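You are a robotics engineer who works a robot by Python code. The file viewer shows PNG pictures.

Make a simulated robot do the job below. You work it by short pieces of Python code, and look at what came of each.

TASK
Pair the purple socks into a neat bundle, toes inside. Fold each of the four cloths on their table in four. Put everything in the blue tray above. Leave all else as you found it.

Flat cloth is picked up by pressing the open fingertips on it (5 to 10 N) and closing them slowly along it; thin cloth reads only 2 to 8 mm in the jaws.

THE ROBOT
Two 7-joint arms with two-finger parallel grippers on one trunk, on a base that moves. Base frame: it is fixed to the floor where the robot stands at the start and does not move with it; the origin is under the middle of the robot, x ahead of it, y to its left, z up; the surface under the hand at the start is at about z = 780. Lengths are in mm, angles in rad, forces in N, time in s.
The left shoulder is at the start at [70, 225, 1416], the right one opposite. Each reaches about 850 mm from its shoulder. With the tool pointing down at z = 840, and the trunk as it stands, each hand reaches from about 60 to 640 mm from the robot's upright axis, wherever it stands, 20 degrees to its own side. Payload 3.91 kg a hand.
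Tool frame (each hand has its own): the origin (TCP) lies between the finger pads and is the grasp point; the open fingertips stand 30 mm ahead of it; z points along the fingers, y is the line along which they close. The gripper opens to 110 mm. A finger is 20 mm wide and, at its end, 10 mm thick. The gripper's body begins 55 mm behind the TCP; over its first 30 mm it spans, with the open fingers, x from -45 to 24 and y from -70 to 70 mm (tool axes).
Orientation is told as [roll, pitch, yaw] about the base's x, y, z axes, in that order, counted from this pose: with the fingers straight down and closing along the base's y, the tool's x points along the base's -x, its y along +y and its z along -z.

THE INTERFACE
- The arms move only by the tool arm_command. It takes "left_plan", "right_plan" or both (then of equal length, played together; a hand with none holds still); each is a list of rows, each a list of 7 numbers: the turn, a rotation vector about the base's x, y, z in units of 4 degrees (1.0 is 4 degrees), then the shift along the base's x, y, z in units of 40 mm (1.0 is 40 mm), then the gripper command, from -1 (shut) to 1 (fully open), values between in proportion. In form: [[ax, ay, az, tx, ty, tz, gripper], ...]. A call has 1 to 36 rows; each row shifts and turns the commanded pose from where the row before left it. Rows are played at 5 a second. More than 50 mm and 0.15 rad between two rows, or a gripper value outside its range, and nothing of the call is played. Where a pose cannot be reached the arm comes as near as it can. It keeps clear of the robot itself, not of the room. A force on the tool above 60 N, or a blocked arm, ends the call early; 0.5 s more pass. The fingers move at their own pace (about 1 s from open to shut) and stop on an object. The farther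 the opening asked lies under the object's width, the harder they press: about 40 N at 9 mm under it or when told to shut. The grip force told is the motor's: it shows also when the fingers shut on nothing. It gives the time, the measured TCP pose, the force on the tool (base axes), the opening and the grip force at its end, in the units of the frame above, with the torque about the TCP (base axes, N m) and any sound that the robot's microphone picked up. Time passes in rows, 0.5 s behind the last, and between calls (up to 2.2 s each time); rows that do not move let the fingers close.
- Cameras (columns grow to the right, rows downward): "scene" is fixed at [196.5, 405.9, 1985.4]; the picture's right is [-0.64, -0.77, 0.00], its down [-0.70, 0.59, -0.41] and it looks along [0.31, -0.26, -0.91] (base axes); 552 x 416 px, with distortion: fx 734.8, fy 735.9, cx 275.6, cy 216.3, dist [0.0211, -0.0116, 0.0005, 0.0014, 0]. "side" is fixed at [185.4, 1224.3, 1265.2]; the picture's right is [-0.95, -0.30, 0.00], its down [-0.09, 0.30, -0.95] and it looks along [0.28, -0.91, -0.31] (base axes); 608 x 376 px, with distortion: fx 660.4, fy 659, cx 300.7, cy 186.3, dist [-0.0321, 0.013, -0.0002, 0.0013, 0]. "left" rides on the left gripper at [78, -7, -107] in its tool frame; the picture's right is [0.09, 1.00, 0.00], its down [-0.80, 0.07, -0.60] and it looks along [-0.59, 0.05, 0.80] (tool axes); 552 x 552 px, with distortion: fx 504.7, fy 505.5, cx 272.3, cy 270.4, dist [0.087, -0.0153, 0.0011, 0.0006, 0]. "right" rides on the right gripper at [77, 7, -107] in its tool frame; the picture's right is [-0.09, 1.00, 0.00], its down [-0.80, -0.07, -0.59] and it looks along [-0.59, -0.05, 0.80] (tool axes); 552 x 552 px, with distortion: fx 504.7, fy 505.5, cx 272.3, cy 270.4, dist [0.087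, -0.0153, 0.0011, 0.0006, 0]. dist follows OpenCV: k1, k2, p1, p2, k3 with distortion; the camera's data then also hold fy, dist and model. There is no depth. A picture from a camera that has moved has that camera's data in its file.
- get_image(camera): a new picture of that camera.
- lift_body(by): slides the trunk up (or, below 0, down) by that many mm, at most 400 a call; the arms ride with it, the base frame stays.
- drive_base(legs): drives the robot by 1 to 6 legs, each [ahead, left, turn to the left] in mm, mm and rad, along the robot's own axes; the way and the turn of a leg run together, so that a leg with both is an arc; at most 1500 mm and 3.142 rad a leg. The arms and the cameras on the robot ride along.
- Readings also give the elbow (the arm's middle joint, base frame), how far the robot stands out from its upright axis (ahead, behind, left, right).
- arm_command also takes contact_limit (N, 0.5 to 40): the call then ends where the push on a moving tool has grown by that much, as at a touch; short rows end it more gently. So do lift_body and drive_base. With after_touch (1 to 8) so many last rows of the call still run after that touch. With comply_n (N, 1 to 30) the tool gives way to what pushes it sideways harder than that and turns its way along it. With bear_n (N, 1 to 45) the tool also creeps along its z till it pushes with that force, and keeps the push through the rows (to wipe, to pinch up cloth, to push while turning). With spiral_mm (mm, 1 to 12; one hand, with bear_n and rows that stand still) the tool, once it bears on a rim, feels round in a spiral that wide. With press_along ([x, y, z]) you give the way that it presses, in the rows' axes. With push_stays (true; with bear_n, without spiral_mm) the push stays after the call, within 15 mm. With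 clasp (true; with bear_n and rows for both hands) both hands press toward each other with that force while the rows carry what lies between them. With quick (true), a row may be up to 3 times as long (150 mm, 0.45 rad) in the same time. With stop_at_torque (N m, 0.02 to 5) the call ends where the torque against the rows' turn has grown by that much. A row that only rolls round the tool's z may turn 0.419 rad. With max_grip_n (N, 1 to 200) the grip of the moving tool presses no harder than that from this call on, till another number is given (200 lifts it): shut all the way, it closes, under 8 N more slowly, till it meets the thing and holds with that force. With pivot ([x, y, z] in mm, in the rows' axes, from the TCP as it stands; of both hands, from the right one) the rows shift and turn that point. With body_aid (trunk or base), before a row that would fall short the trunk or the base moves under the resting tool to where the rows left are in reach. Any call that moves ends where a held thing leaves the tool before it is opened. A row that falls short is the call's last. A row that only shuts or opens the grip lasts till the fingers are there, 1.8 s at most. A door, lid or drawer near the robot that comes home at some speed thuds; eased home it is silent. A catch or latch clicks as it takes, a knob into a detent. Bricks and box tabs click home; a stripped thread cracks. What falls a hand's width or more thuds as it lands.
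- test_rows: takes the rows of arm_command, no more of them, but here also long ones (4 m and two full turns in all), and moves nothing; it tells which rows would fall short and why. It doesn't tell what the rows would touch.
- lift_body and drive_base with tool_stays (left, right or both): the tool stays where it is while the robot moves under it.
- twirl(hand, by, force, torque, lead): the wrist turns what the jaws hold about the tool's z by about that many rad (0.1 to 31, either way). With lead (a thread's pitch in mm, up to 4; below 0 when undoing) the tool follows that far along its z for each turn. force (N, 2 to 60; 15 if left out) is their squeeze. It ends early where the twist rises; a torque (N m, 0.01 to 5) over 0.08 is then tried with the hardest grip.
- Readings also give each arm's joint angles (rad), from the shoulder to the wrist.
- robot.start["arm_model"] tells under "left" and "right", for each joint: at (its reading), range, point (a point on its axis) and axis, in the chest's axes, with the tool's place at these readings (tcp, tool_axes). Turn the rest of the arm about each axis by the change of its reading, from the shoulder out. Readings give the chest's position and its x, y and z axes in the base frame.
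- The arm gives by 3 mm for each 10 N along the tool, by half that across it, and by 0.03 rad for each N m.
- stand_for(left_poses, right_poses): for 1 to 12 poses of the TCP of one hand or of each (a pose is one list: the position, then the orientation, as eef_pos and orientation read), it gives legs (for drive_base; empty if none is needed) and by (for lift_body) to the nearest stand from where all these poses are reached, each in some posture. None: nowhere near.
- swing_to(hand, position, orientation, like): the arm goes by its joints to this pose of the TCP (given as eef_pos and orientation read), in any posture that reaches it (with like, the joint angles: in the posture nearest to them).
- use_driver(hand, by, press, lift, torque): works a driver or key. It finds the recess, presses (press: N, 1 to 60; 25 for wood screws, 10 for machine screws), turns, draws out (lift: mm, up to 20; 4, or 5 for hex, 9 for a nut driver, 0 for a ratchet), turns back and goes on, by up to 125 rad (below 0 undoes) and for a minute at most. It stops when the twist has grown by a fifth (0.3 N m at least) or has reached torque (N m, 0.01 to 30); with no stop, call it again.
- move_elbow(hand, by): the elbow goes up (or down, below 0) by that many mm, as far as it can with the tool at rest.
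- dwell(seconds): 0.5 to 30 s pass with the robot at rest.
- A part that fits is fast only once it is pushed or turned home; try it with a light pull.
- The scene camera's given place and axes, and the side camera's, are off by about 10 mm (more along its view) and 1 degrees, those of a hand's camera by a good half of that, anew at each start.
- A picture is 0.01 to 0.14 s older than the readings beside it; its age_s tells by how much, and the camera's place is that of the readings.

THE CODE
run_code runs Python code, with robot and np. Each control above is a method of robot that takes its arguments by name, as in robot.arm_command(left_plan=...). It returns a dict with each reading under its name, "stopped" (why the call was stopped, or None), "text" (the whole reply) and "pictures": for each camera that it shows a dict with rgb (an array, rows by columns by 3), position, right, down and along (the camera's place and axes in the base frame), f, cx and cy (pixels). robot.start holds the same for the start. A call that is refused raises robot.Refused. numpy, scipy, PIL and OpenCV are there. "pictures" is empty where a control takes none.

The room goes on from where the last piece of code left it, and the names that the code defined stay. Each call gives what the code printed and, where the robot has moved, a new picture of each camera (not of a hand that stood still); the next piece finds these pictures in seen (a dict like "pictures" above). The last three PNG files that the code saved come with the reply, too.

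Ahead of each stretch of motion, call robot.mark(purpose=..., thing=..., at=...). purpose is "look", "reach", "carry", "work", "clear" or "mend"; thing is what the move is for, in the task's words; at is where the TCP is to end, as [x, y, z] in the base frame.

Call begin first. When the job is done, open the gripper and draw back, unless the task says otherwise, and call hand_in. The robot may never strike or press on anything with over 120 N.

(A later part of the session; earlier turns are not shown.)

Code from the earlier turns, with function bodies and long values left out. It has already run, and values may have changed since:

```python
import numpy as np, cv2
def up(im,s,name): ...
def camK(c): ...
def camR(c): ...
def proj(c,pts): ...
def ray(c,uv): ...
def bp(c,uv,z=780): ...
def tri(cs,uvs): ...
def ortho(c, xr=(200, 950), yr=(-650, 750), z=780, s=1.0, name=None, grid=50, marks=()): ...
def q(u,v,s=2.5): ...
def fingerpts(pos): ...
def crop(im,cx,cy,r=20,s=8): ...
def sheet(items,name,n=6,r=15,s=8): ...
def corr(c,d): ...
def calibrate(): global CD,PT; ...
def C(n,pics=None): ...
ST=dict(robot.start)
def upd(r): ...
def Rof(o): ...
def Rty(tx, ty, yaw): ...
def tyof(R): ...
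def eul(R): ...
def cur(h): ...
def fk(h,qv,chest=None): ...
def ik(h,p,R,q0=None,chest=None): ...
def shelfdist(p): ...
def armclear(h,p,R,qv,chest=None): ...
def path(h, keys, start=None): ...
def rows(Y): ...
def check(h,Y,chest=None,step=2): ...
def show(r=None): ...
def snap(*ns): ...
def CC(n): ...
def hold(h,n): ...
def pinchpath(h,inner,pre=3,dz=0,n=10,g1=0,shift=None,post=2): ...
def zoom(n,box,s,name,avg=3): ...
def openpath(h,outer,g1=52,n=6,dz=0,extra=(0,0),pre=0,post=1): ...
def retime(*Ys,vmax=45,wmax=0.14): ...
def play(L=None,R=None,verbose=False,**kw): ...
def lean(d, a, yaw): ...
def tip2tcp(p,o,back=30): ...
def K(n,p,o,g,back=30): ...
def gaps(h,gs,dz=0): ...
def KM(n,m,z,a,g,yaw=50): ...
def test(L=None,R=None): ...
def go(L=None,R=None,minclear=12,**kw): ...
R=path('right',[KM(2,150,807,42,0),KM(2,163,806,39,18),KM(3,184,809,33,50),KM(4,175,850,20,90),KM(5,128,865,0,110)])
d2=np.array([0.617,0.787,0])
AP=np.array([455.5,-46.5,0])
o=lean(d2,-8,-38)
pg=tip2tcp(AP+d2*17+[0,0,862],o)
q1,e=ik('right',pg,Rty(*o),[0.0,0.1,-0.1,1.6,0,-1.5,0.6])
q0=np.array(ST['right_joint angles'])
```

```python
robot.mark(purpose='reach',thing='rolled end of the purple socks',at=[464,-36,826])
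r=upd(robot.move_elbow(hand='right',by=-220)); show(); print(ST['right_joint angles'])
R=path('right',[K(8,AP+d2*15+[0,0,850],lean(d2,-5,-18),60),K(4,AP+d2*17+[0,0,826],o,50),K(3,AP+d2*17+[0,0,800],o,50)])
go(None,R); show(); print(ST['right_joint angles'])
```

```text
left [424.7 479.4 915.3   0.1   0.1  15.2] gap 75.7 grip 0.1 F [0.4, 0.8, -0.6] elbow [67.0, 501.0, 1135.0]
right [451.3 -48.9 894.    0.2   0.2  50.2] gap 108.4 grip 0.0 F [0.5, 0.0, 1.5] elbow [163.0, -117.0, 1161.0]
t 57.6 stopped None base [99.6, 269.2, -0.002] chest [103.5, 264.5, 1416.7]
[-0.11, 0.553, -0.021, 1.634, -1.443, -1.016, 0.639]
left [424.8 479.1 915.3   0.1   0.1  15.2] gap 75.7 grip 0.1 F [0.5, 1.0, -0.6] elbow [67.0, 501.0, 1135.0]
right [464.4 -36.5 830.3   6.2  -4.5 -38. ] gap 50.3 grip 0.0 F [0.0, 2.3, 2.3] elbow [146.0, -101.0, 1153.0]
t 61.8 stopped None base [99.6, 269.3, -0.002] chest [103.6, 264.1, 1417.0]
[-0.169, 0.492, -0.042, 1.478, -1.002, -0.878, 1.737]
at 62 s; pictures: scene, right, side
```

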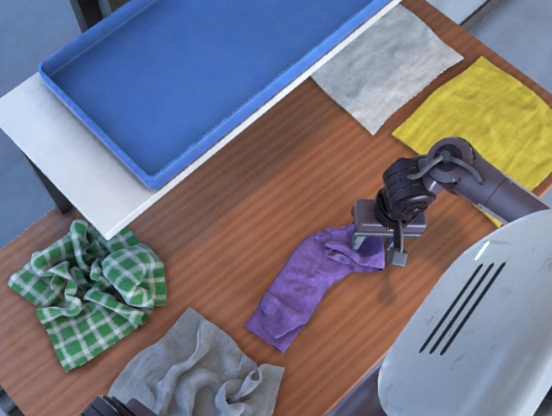

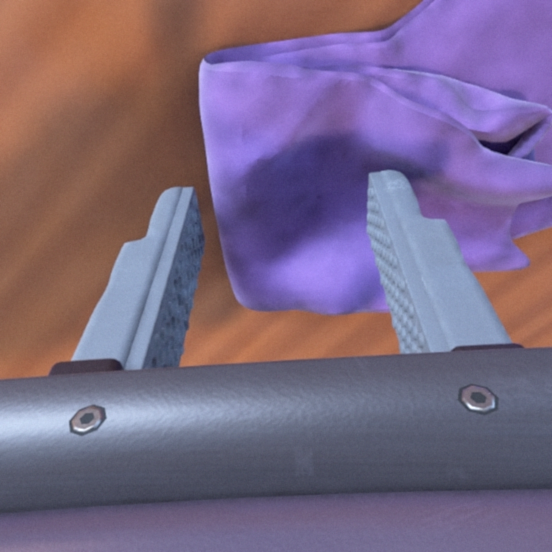

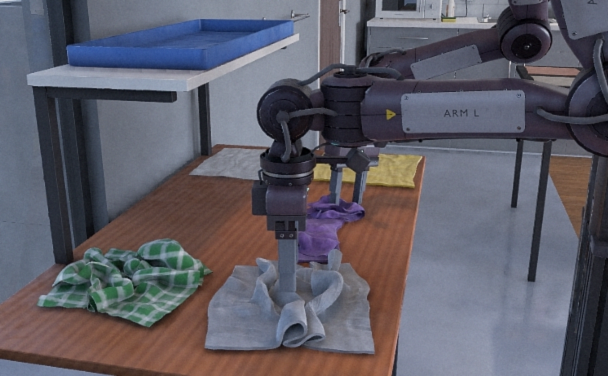

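```python
keys=[K(3,AP+d2*17+[0,0,785.5],o,50),K(2,AP+d2*17+[0,0,785],o,50)]
for i,g in enumerate([44,38,32,26,20,14,0,0,0,0]):
    sh=min(20,max(0,(i)*3.0)); keys.append(K(1,AP+d2*(17+sh)+[0,0,785],lean(d2,-8+6*min(1,i/6),-38),g))
R=path('right',keys)
go(None,R,bear_n=5); show()
zoom('side',(270,140,420,270),8,'a.png')
```

```text
left [424.6 479.3 915.3   0.1   0.1  15.2] gap 75.7 grip 0.1 F [0.3, 0.9, -0.6] elbow [67.0, 501.0, 1135.0]
right [478.  -19.1 817.7   1.4  -1.3 -38.3] gap 7.4 grip 14.1 F [-0.9, 0.2, 4.9] elbow [172.0, -85.0, 1144.0]
t 65.6 stopped None base [99.6, 269.2, -0.002] chest [103.0, 264.3, 1417.1]
at 66 s; pictures: scene, right, side, a.png
```

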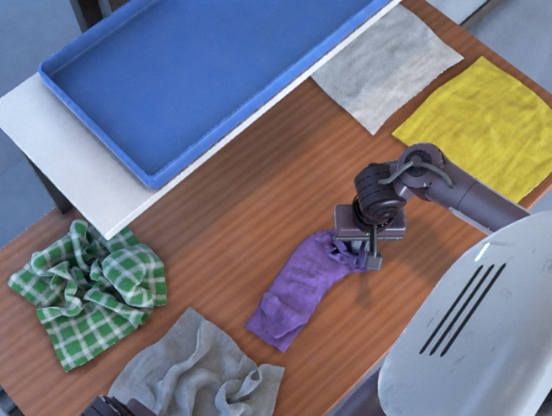

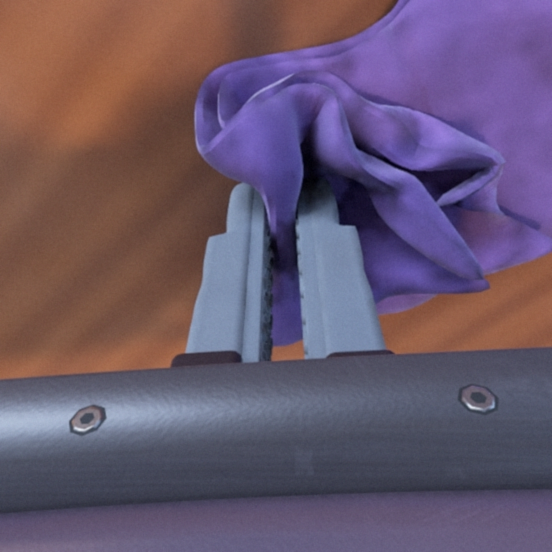

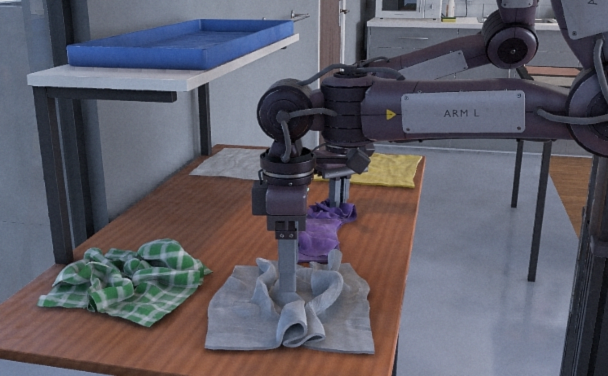

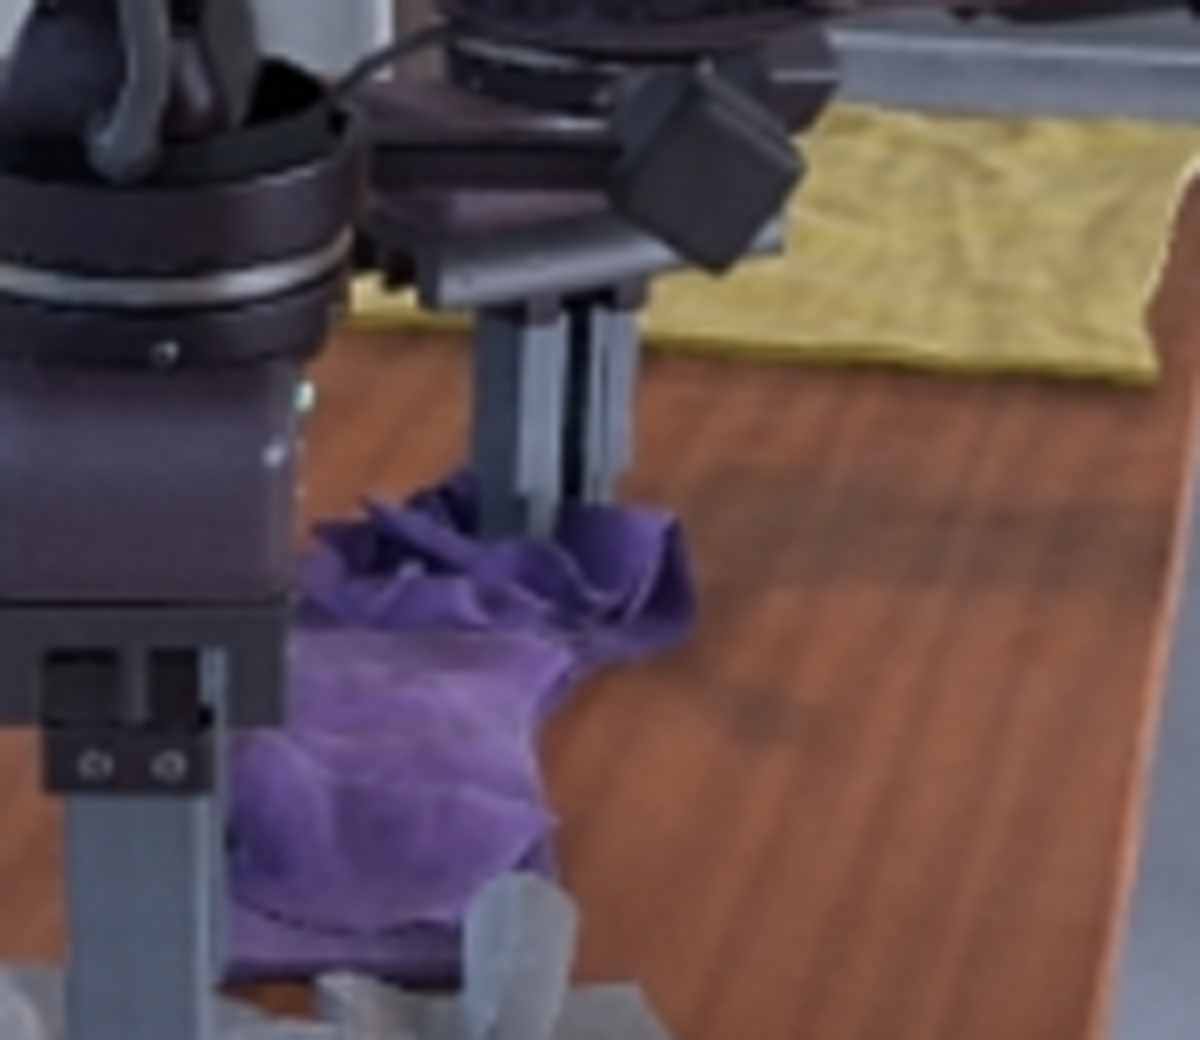

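```python
robot.mark(purpose='work',thing='purple socks',at=[486,104,832])
dl=np.array([-0.25,0.968,0]); db=np.array([0.22,0.975,0])
R=path('right',[K(4,[489,-3,822],lean(d2,4,-31),0),K(4,[499,25,846],lean(db,16,-13),0),K(4,[497,62,836],lean(dl,32,4),0),K(4,[491,85,808],lean(dl,45,14),0)])
go(None,R); show(); print(ST['right_joint angles'])
zoom('side',(270,140,420,270),8,'a.png'); zoom('scene',(220,190,440,360),6,'b.png')
```

```text
left [424.8 480.2 915.   -0.    0.1  15.2] gap 75.7 grip 0.2 F [0.6, 0.4, -0.7] elbow [67.0, 501.0, 1135.0]
right [485.2 105.5 827.6 -43.6 -11.2  14. ] gap 7.0 grip 13.1 F [-0.4, -0.5, 1.1] elbow [303.0, -4.0, 1150.0]
t 71.2 stopped None base [99.6, 269.3, -0.002] chest [104.3, 265.7, 1417.0]
[0.433, 0.208, -1.171, 1.066, -0.906, -1.67, 1.667]
at 71 s; pictures: scene, right, side, a.png, b.png
```

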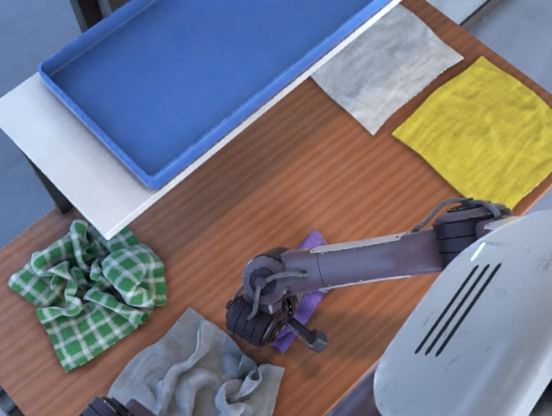

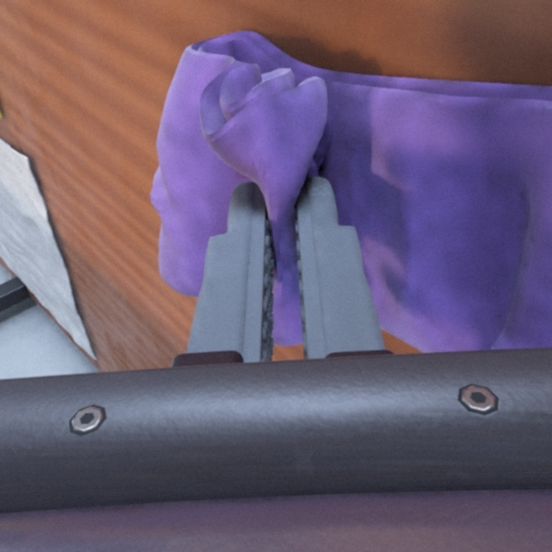

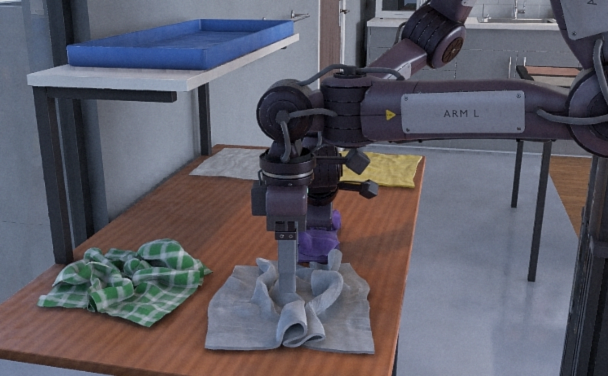

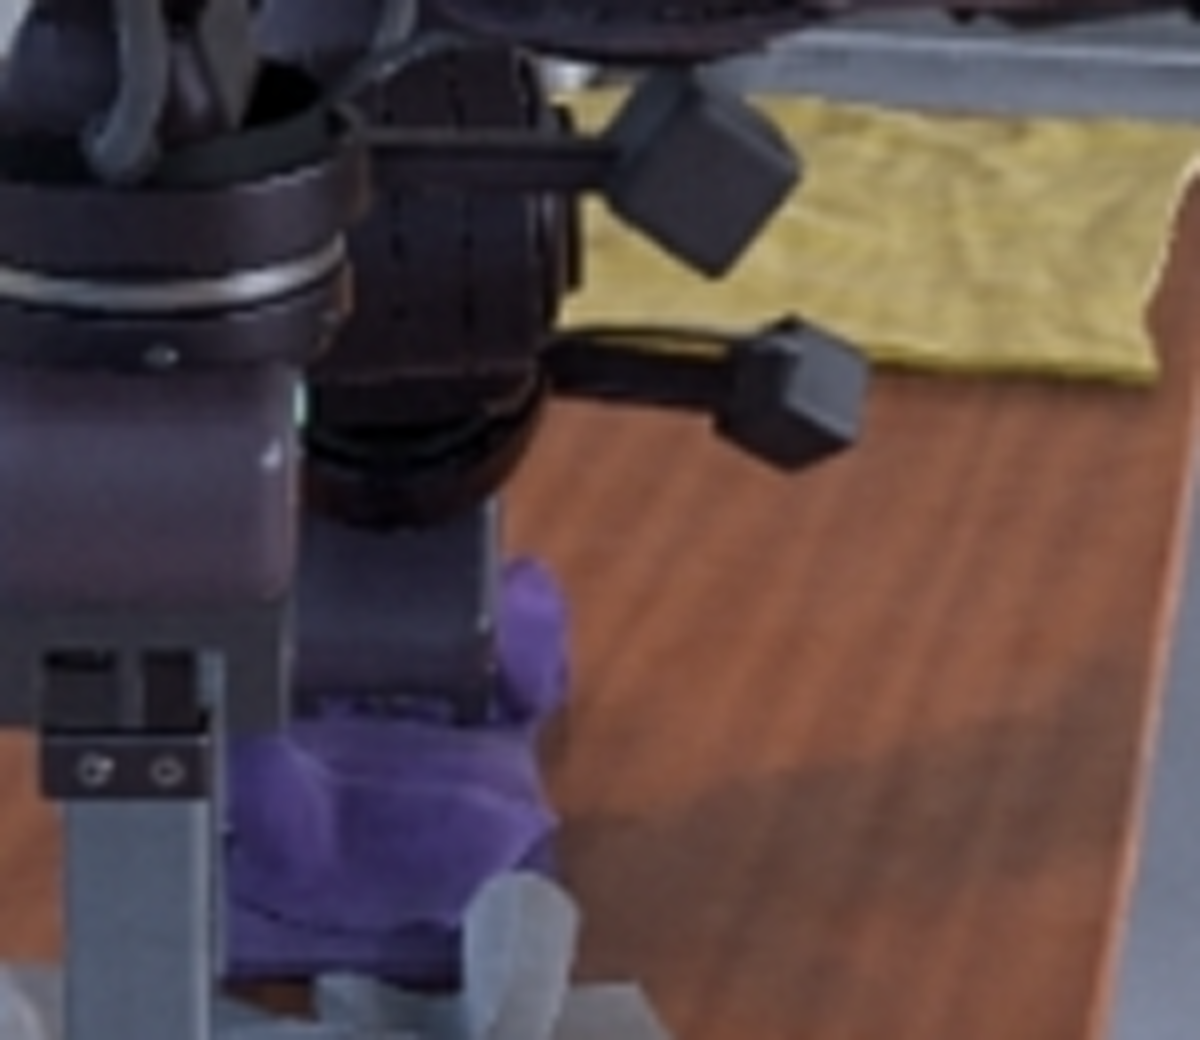

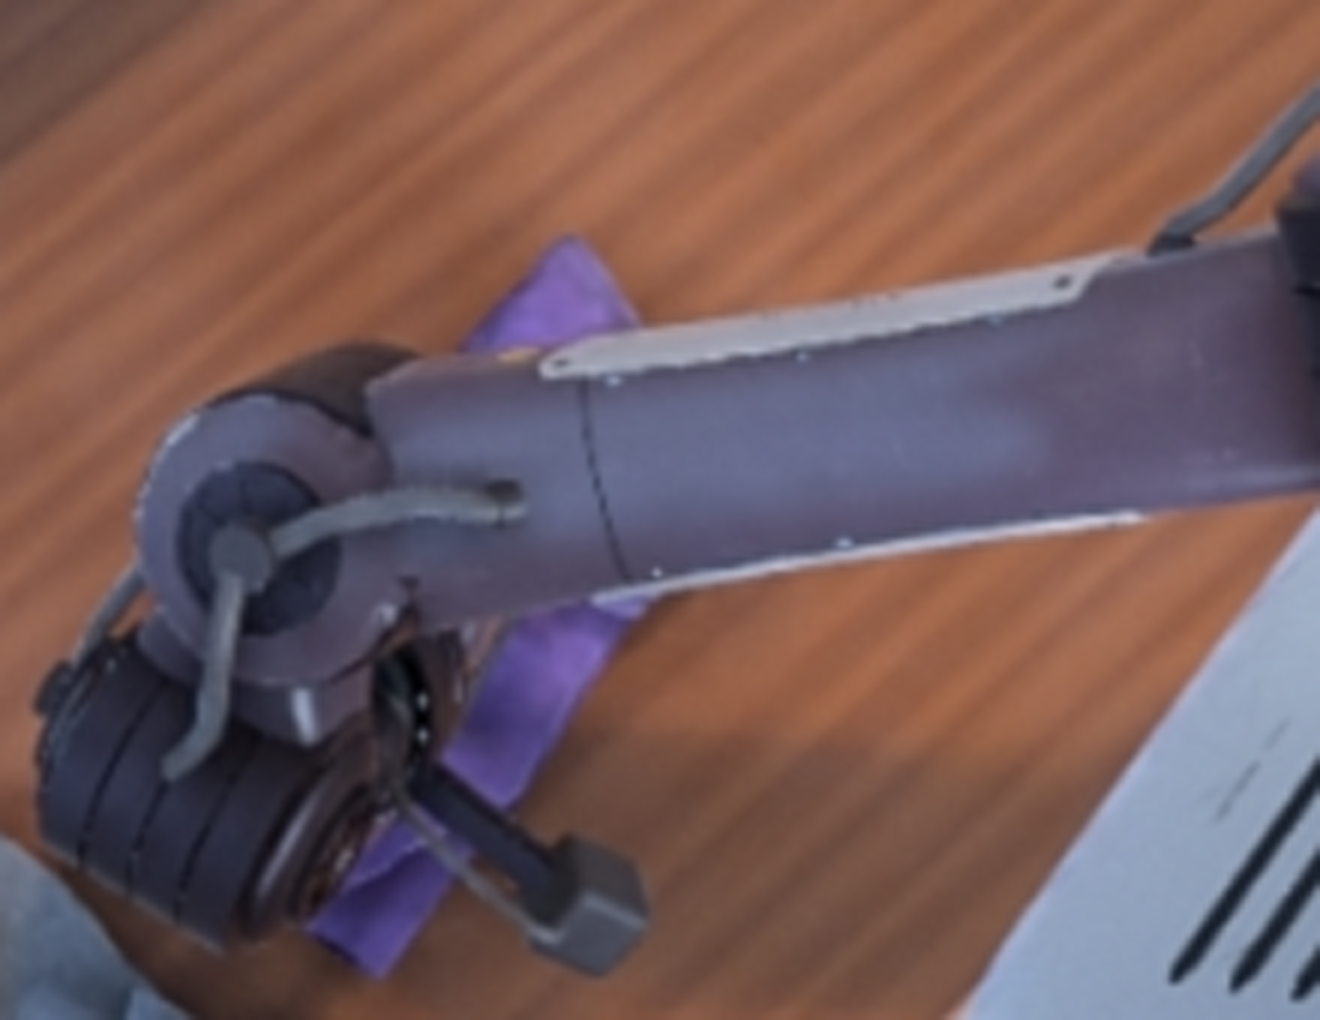

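```python
R=path('right',[K(2,[491,85,809],lean(dl,45,14),20),K(4,[482,120,822],lean(dl,42,14),26),K(3,[478,132,858],lean(dl,28,12),40),K(6,[490,60,875],lean(dl,0,2),70)])
go(None,R); show()
zoom('side',(270,140,420,270),8,'a.png'); zoom('scene',(220,190,440,360),6,'b.png'); snap('right')
ortho(CC('right'),xr=(400,600),yr=(-40,240),z=800,s=4,name='o1.png',grid=20);
```

```text
left [424.9 479.9 915.2   0.1   0.1  15.2] gap 75.7 grip 0.0 F [0.3, 0.2, -0.3] elbow [67.0, 501.0, 1135.0]
right [489.8  60.4 905.3   0.3   0.    2.2] gap 70.6 grip 0.0 F [-0.3, 0.4, 0.8] elbow [170.0, 40.0, 1117.0]
t 74.8 stopped None base [99.6, 269.3, -0.002] chest [103.9, 265.2, 1417.1]
at 75 s; pictures: scene, right, side, a.png, b.png, o1.png
```

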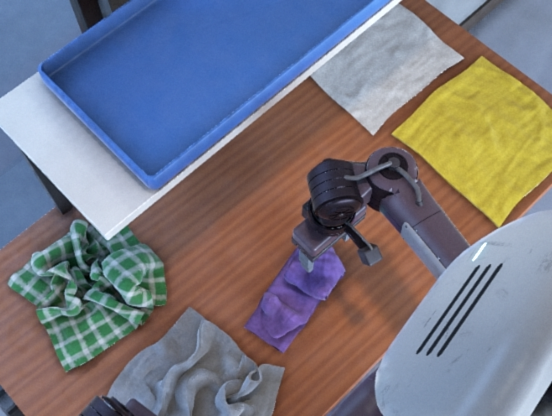

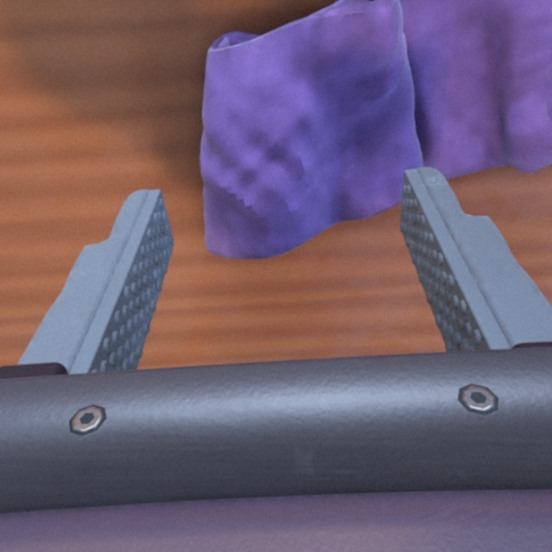

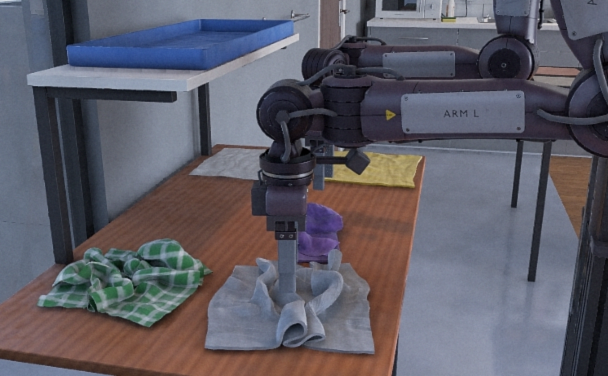

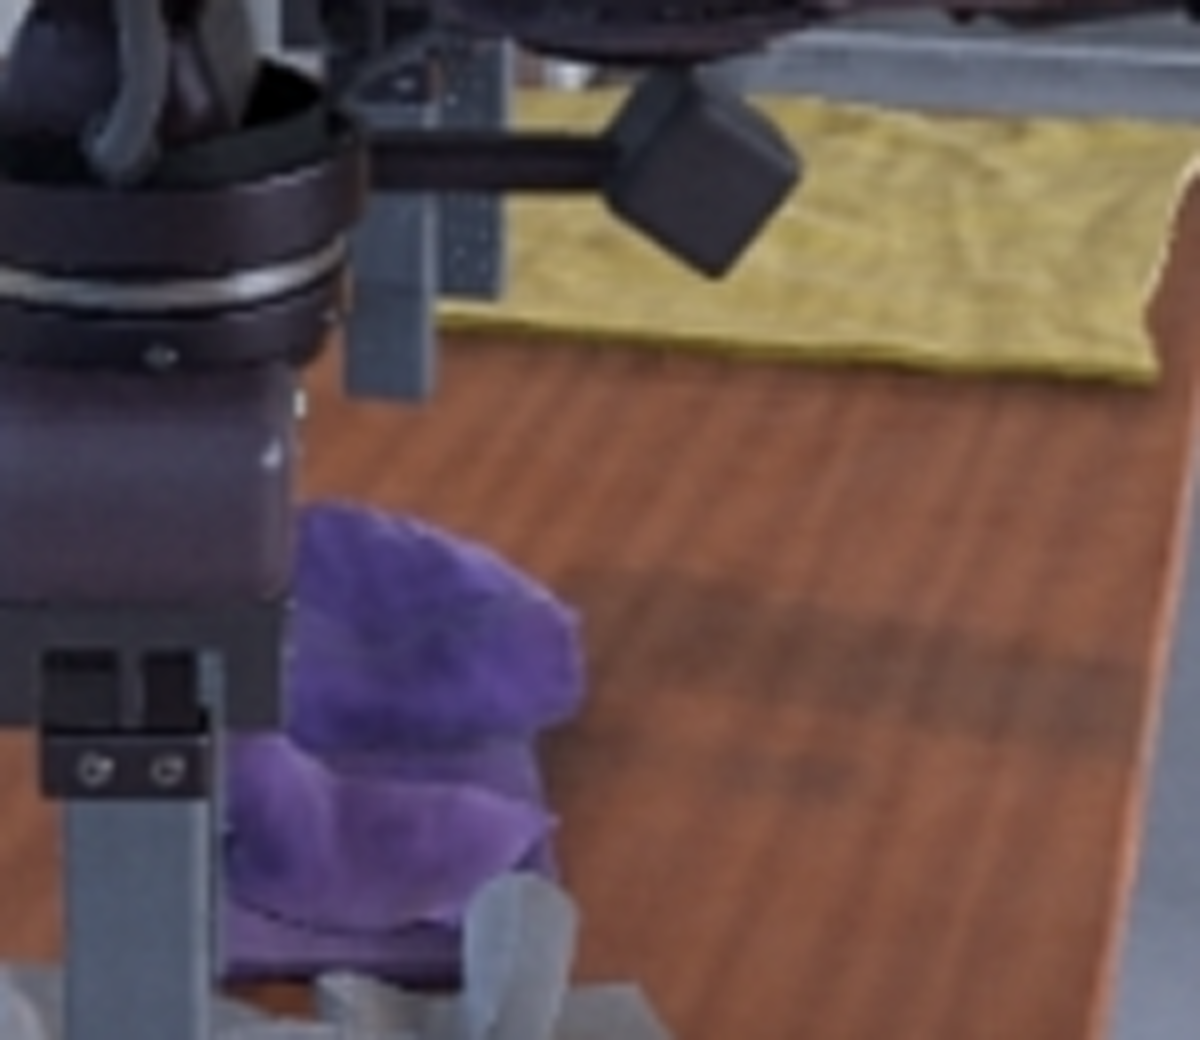

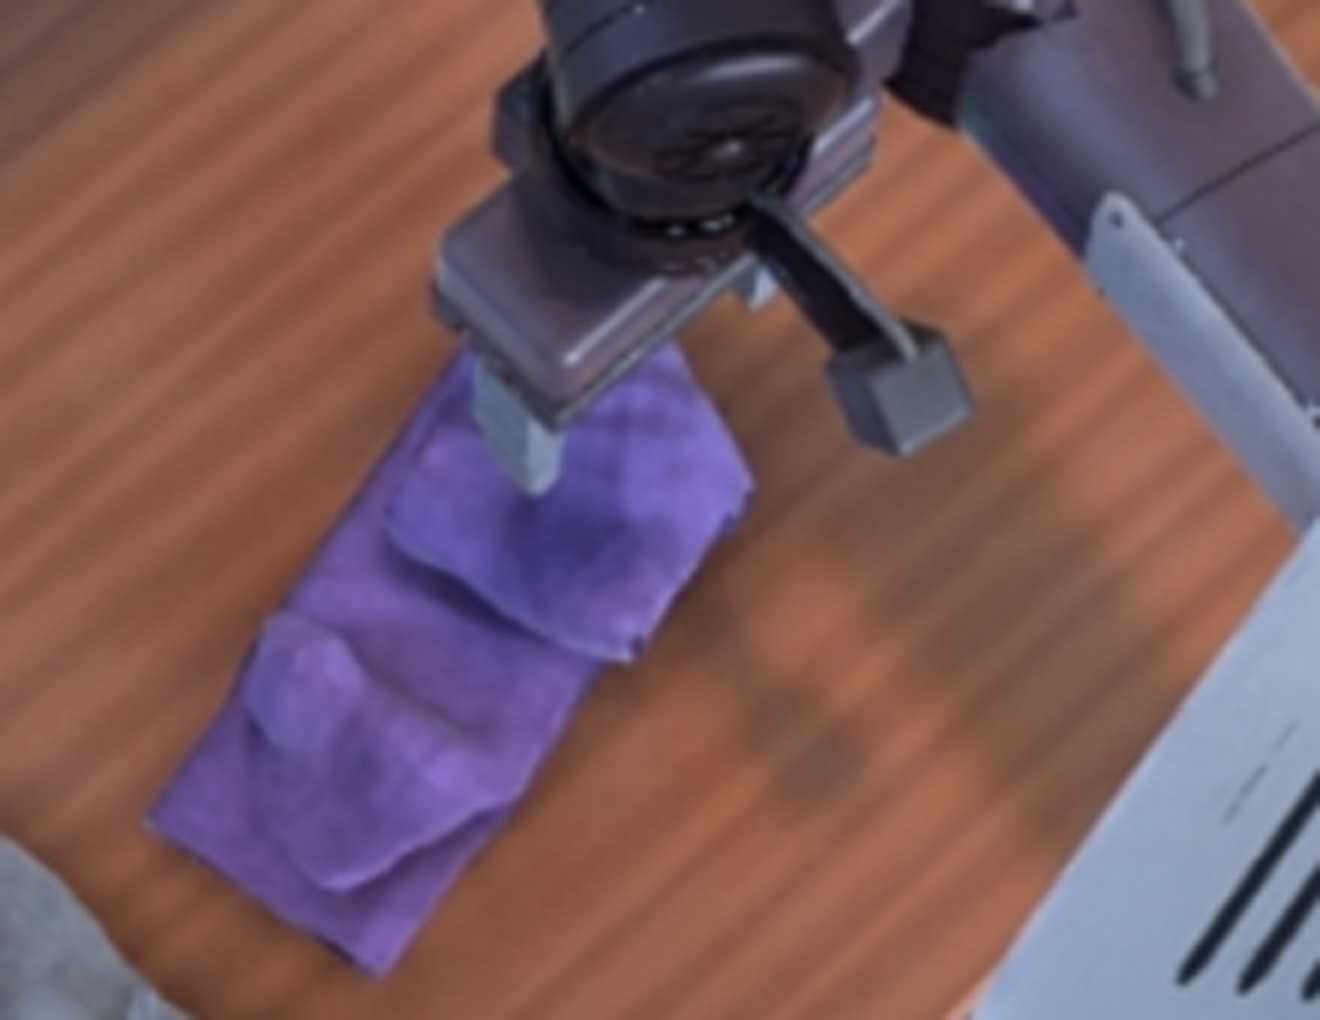

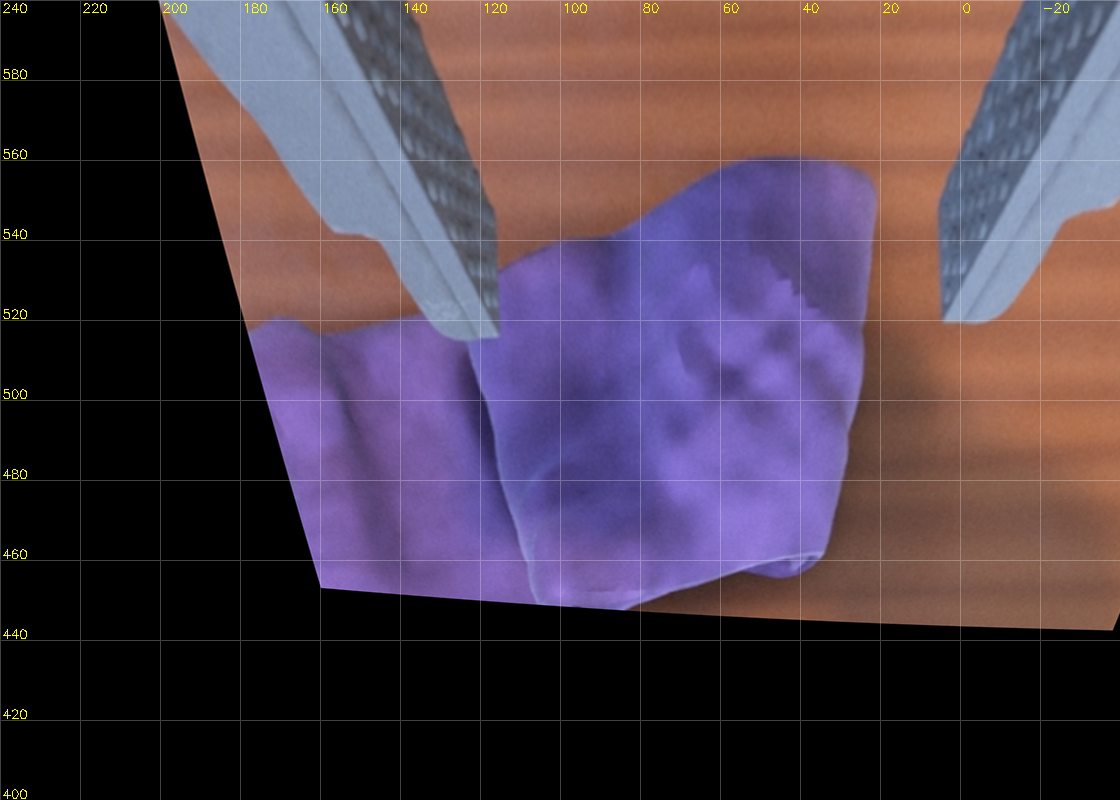

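```python
robot.mark(purpose='reach',thing='rolled end of the purple socks',at=[508,64,819])
d3=np.array([0.12,0.993,0]); AP=np.array([505,28,0.]); o=lean(d3,-9,-7)
R=path('right',[K(4,AP+d3*17+[0,0,832],o,54),K(4,AP+d3*17+[0,0,792],o,54)])
go(None,R)
keys=[K(2,AP+d3*17+[0,0,787],o,54),K(1,AP+d3*17+[0,0,787],o,54)]
for i,g in enumerate([48,42,36,30,24,18,0,0,0,0]):
    sh=min(20,max(0,(i)*3.0)); keys.append(K(1,AP+d3*(17+sh)+[0,0,787],lean(d3,-9+5*min(1,i/6),-7),g))
go(None,path('right',keys),bear_n=4); show()
zoom('side',(270,140,420,270),8,'a.png')
```

```text
left [424.9 479.6 915.3   0.1   0.1  15.2] gap 75.7 grip 0.0 F [0.4, -0.3, -0.2] elbow [67.0, 501.0, 1135.0]
right [508.9  61.1 825.8   4.   -0.7  -7.1] gap 9.0 grip 40.1 F [-0.3, -0.2, 5.1] elbow [184.0, -12.0, 1121.0]
t 80.5 stopped None base [99.6, 269.2, -0.002] chest [103.7, 264.8, 1417.1]
at 80 s; pictures: scene, right, side, a.png
```

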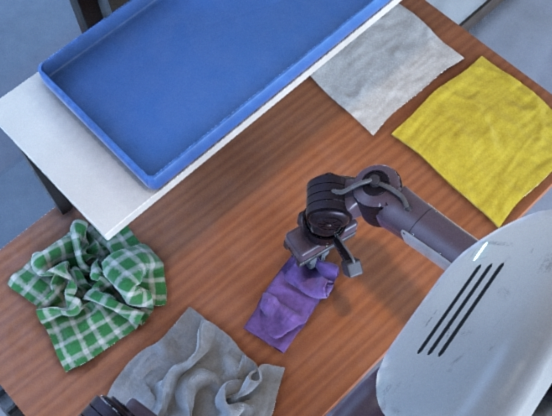

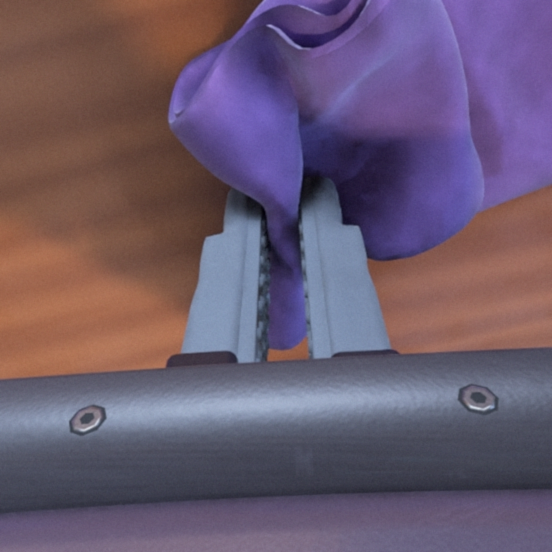

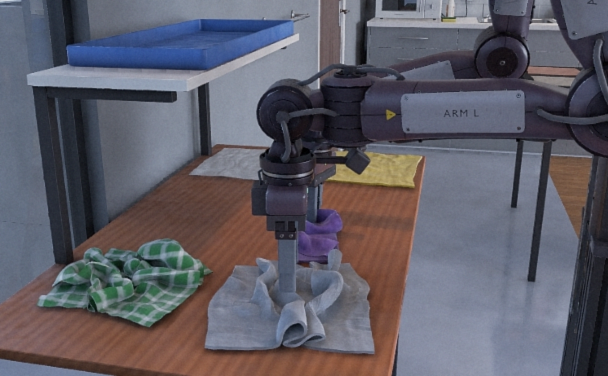

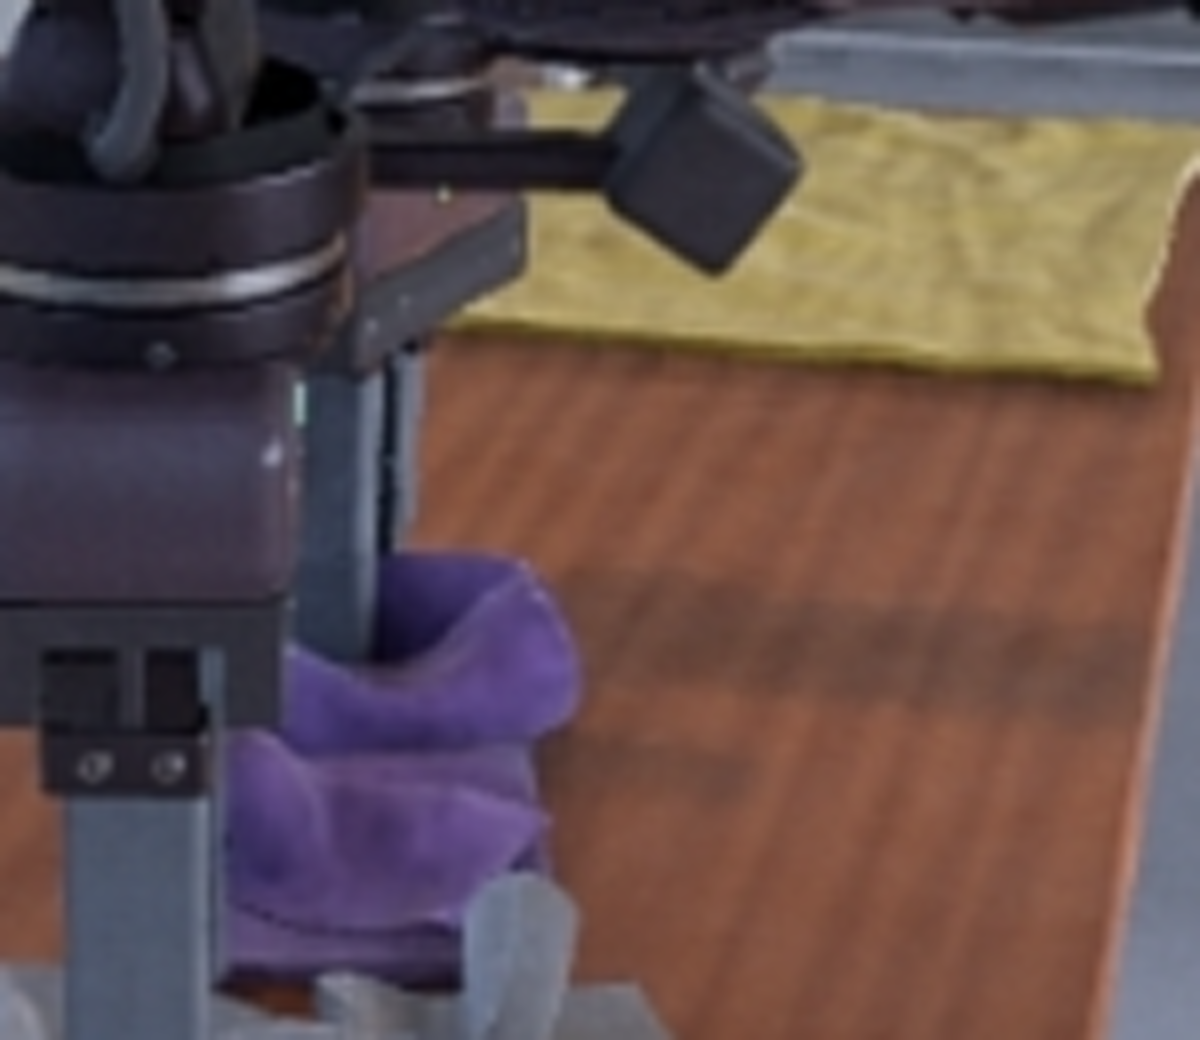

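```python
robot.mark(purpose='work',thing='purple socks',at=[468,180,842])
d4=np.array([-0.42,0.91,0])
R=path('right',[K(4,[504,79,826],lean(db,4,0),0),K(4,[494,108,846],lean(dl,17,12),0),K(4,[483,140,839],lean(dl,31,21),0),K(4,[476,160,820],lean(d4,42,26),0)])
print(test(None,R))
go(None,R); show(); print(ST['right_joint angles'])
```

```text
every row is in reach
left [424.8 480.4 915.   -0.    0.1  15.2] gap 75.7 grip 0.1 F [0.2, -0.2, -0.2] elbow [67.0, 501.0, 1135.0]
right [468.1 179.2 841.8 -38.4 -17.3  25.7] gap 8.6 grip 40.2 F [-2.2, -0.2, 1.7] elbow [296.0, 5.0, 1146.0]
t 84.1 stopped None base [99.6, 269.3, -0.002] chest [104.1, 266.0, 1417.1]
[0.414, 0.182, -1.319, 1.215, -0.534, -1.707, 1.272]
at 84 s; pictures: scene, right, side
```

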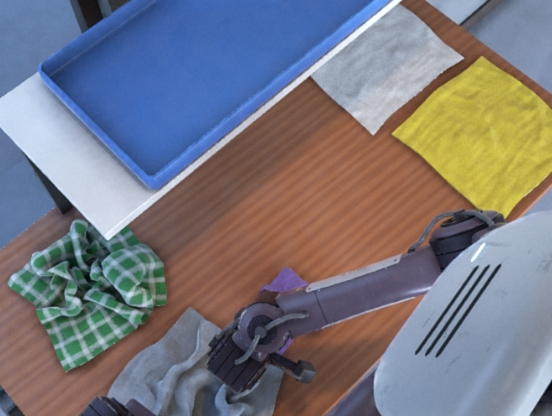

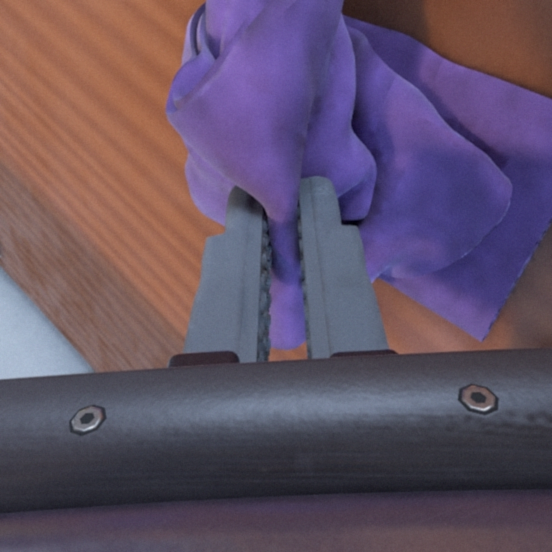

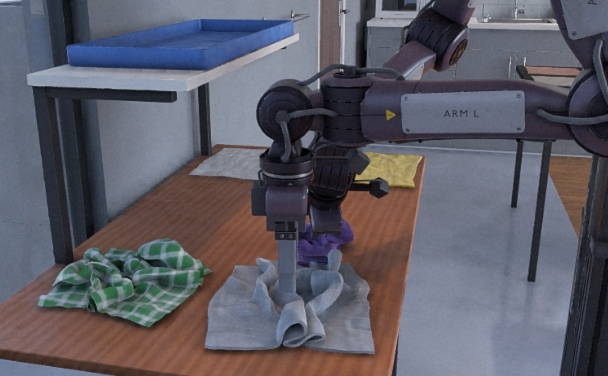

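```python
zoom('side',(270,170,400,280),9,'a.png'); snap('right','left')
ortho(CC('right'),xr=(380,600),yr=(40,280),z=790,s=4,name='o1.png',grid=20);
```

```text
at 85 s; pictures: a.png, o1.png
```

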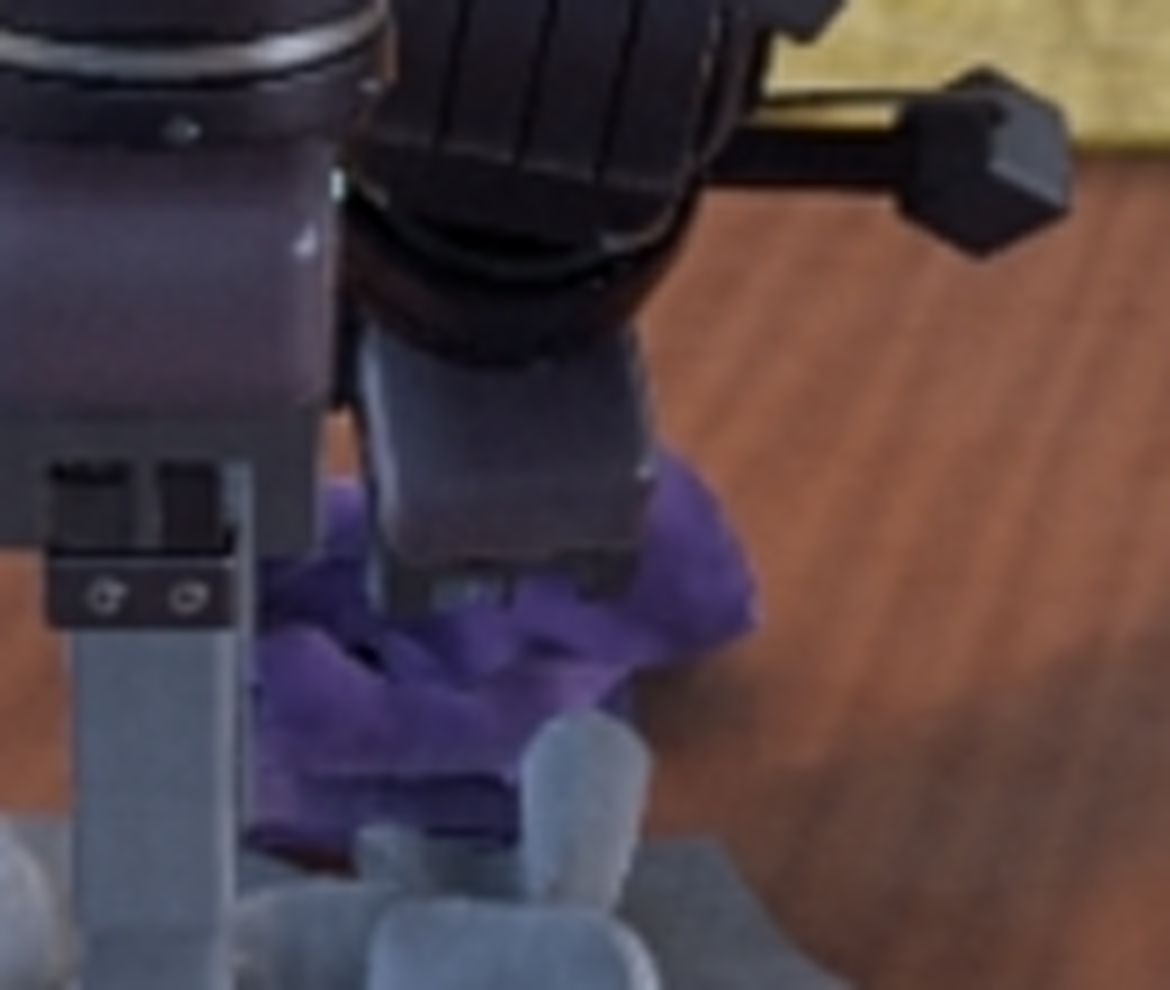

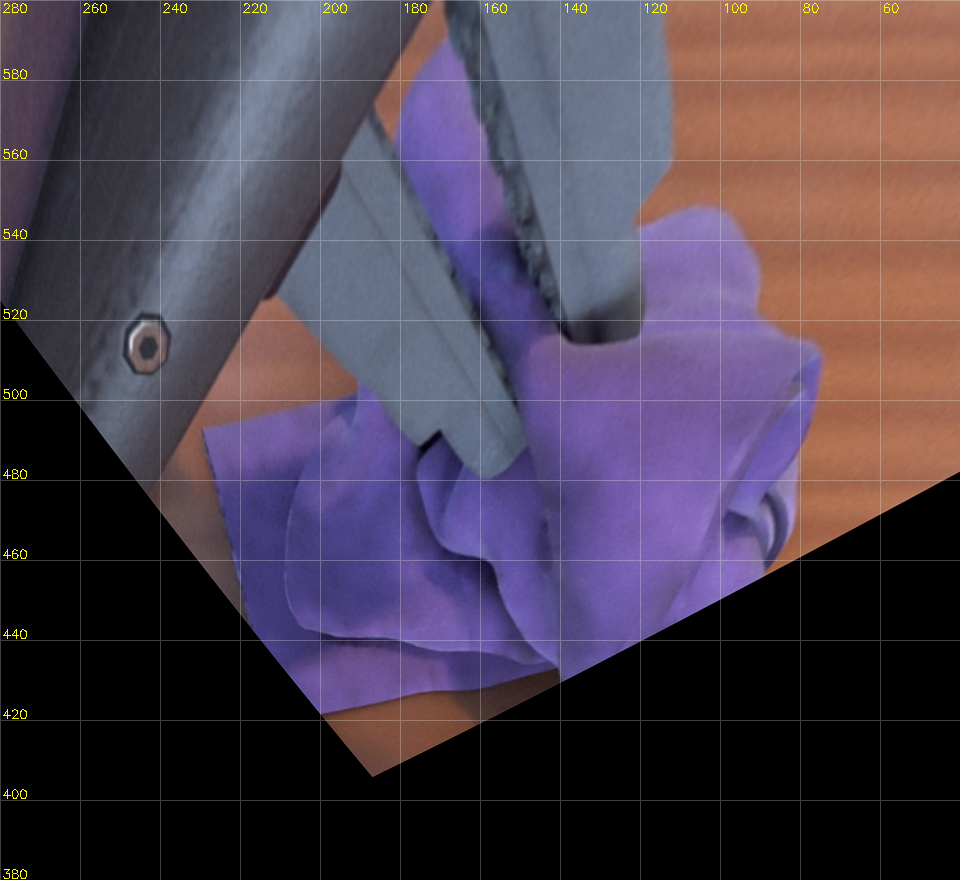

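```python
R=path('right',[K(4,[474,186,819],lean(d4,45,24),0),K(2,[474,187,819],lean(d4,45,24),22),K(4,[464,220,838],lean(d4,38,22),28),K(3,[462,222,872],lean(dl,22,18),44),K(5,[455,175,890],lean(dl,0,14),60)])
print(test(None,R))
go(None,R); show()
zoom('side',(270,170,400,280),9,'a.png'); zoom('scene',(220,230,400,380),7,'b.png'); snap('right')
ortho(CC('right'),xr=(380,600),yr=(40,280),z=800,s=4,name='o1.png',grid=20);
```

```text
every row is in reach
left [424.7 480.1 915.2  -0.    0.1  15.2] gap 75.7 grip 0.1 F [0.3, 0.7, 0.3] elbow [67.0, 501.0, 1135.0]
right [454.6 174.5 919.6  -0.1  -0.3  14.2] gap 60.5 grip 0.0 F [-0.4, 1.4, 0.3] elbow [134.0, 36.0, 1119.0]
t 89.5 stopped None base [99.6, 269.2, -0.002] chest [103.4, 265.5, 1417.1]
at 90 s; pictures: scene, right, side, a.png, b.png, o1.png
```

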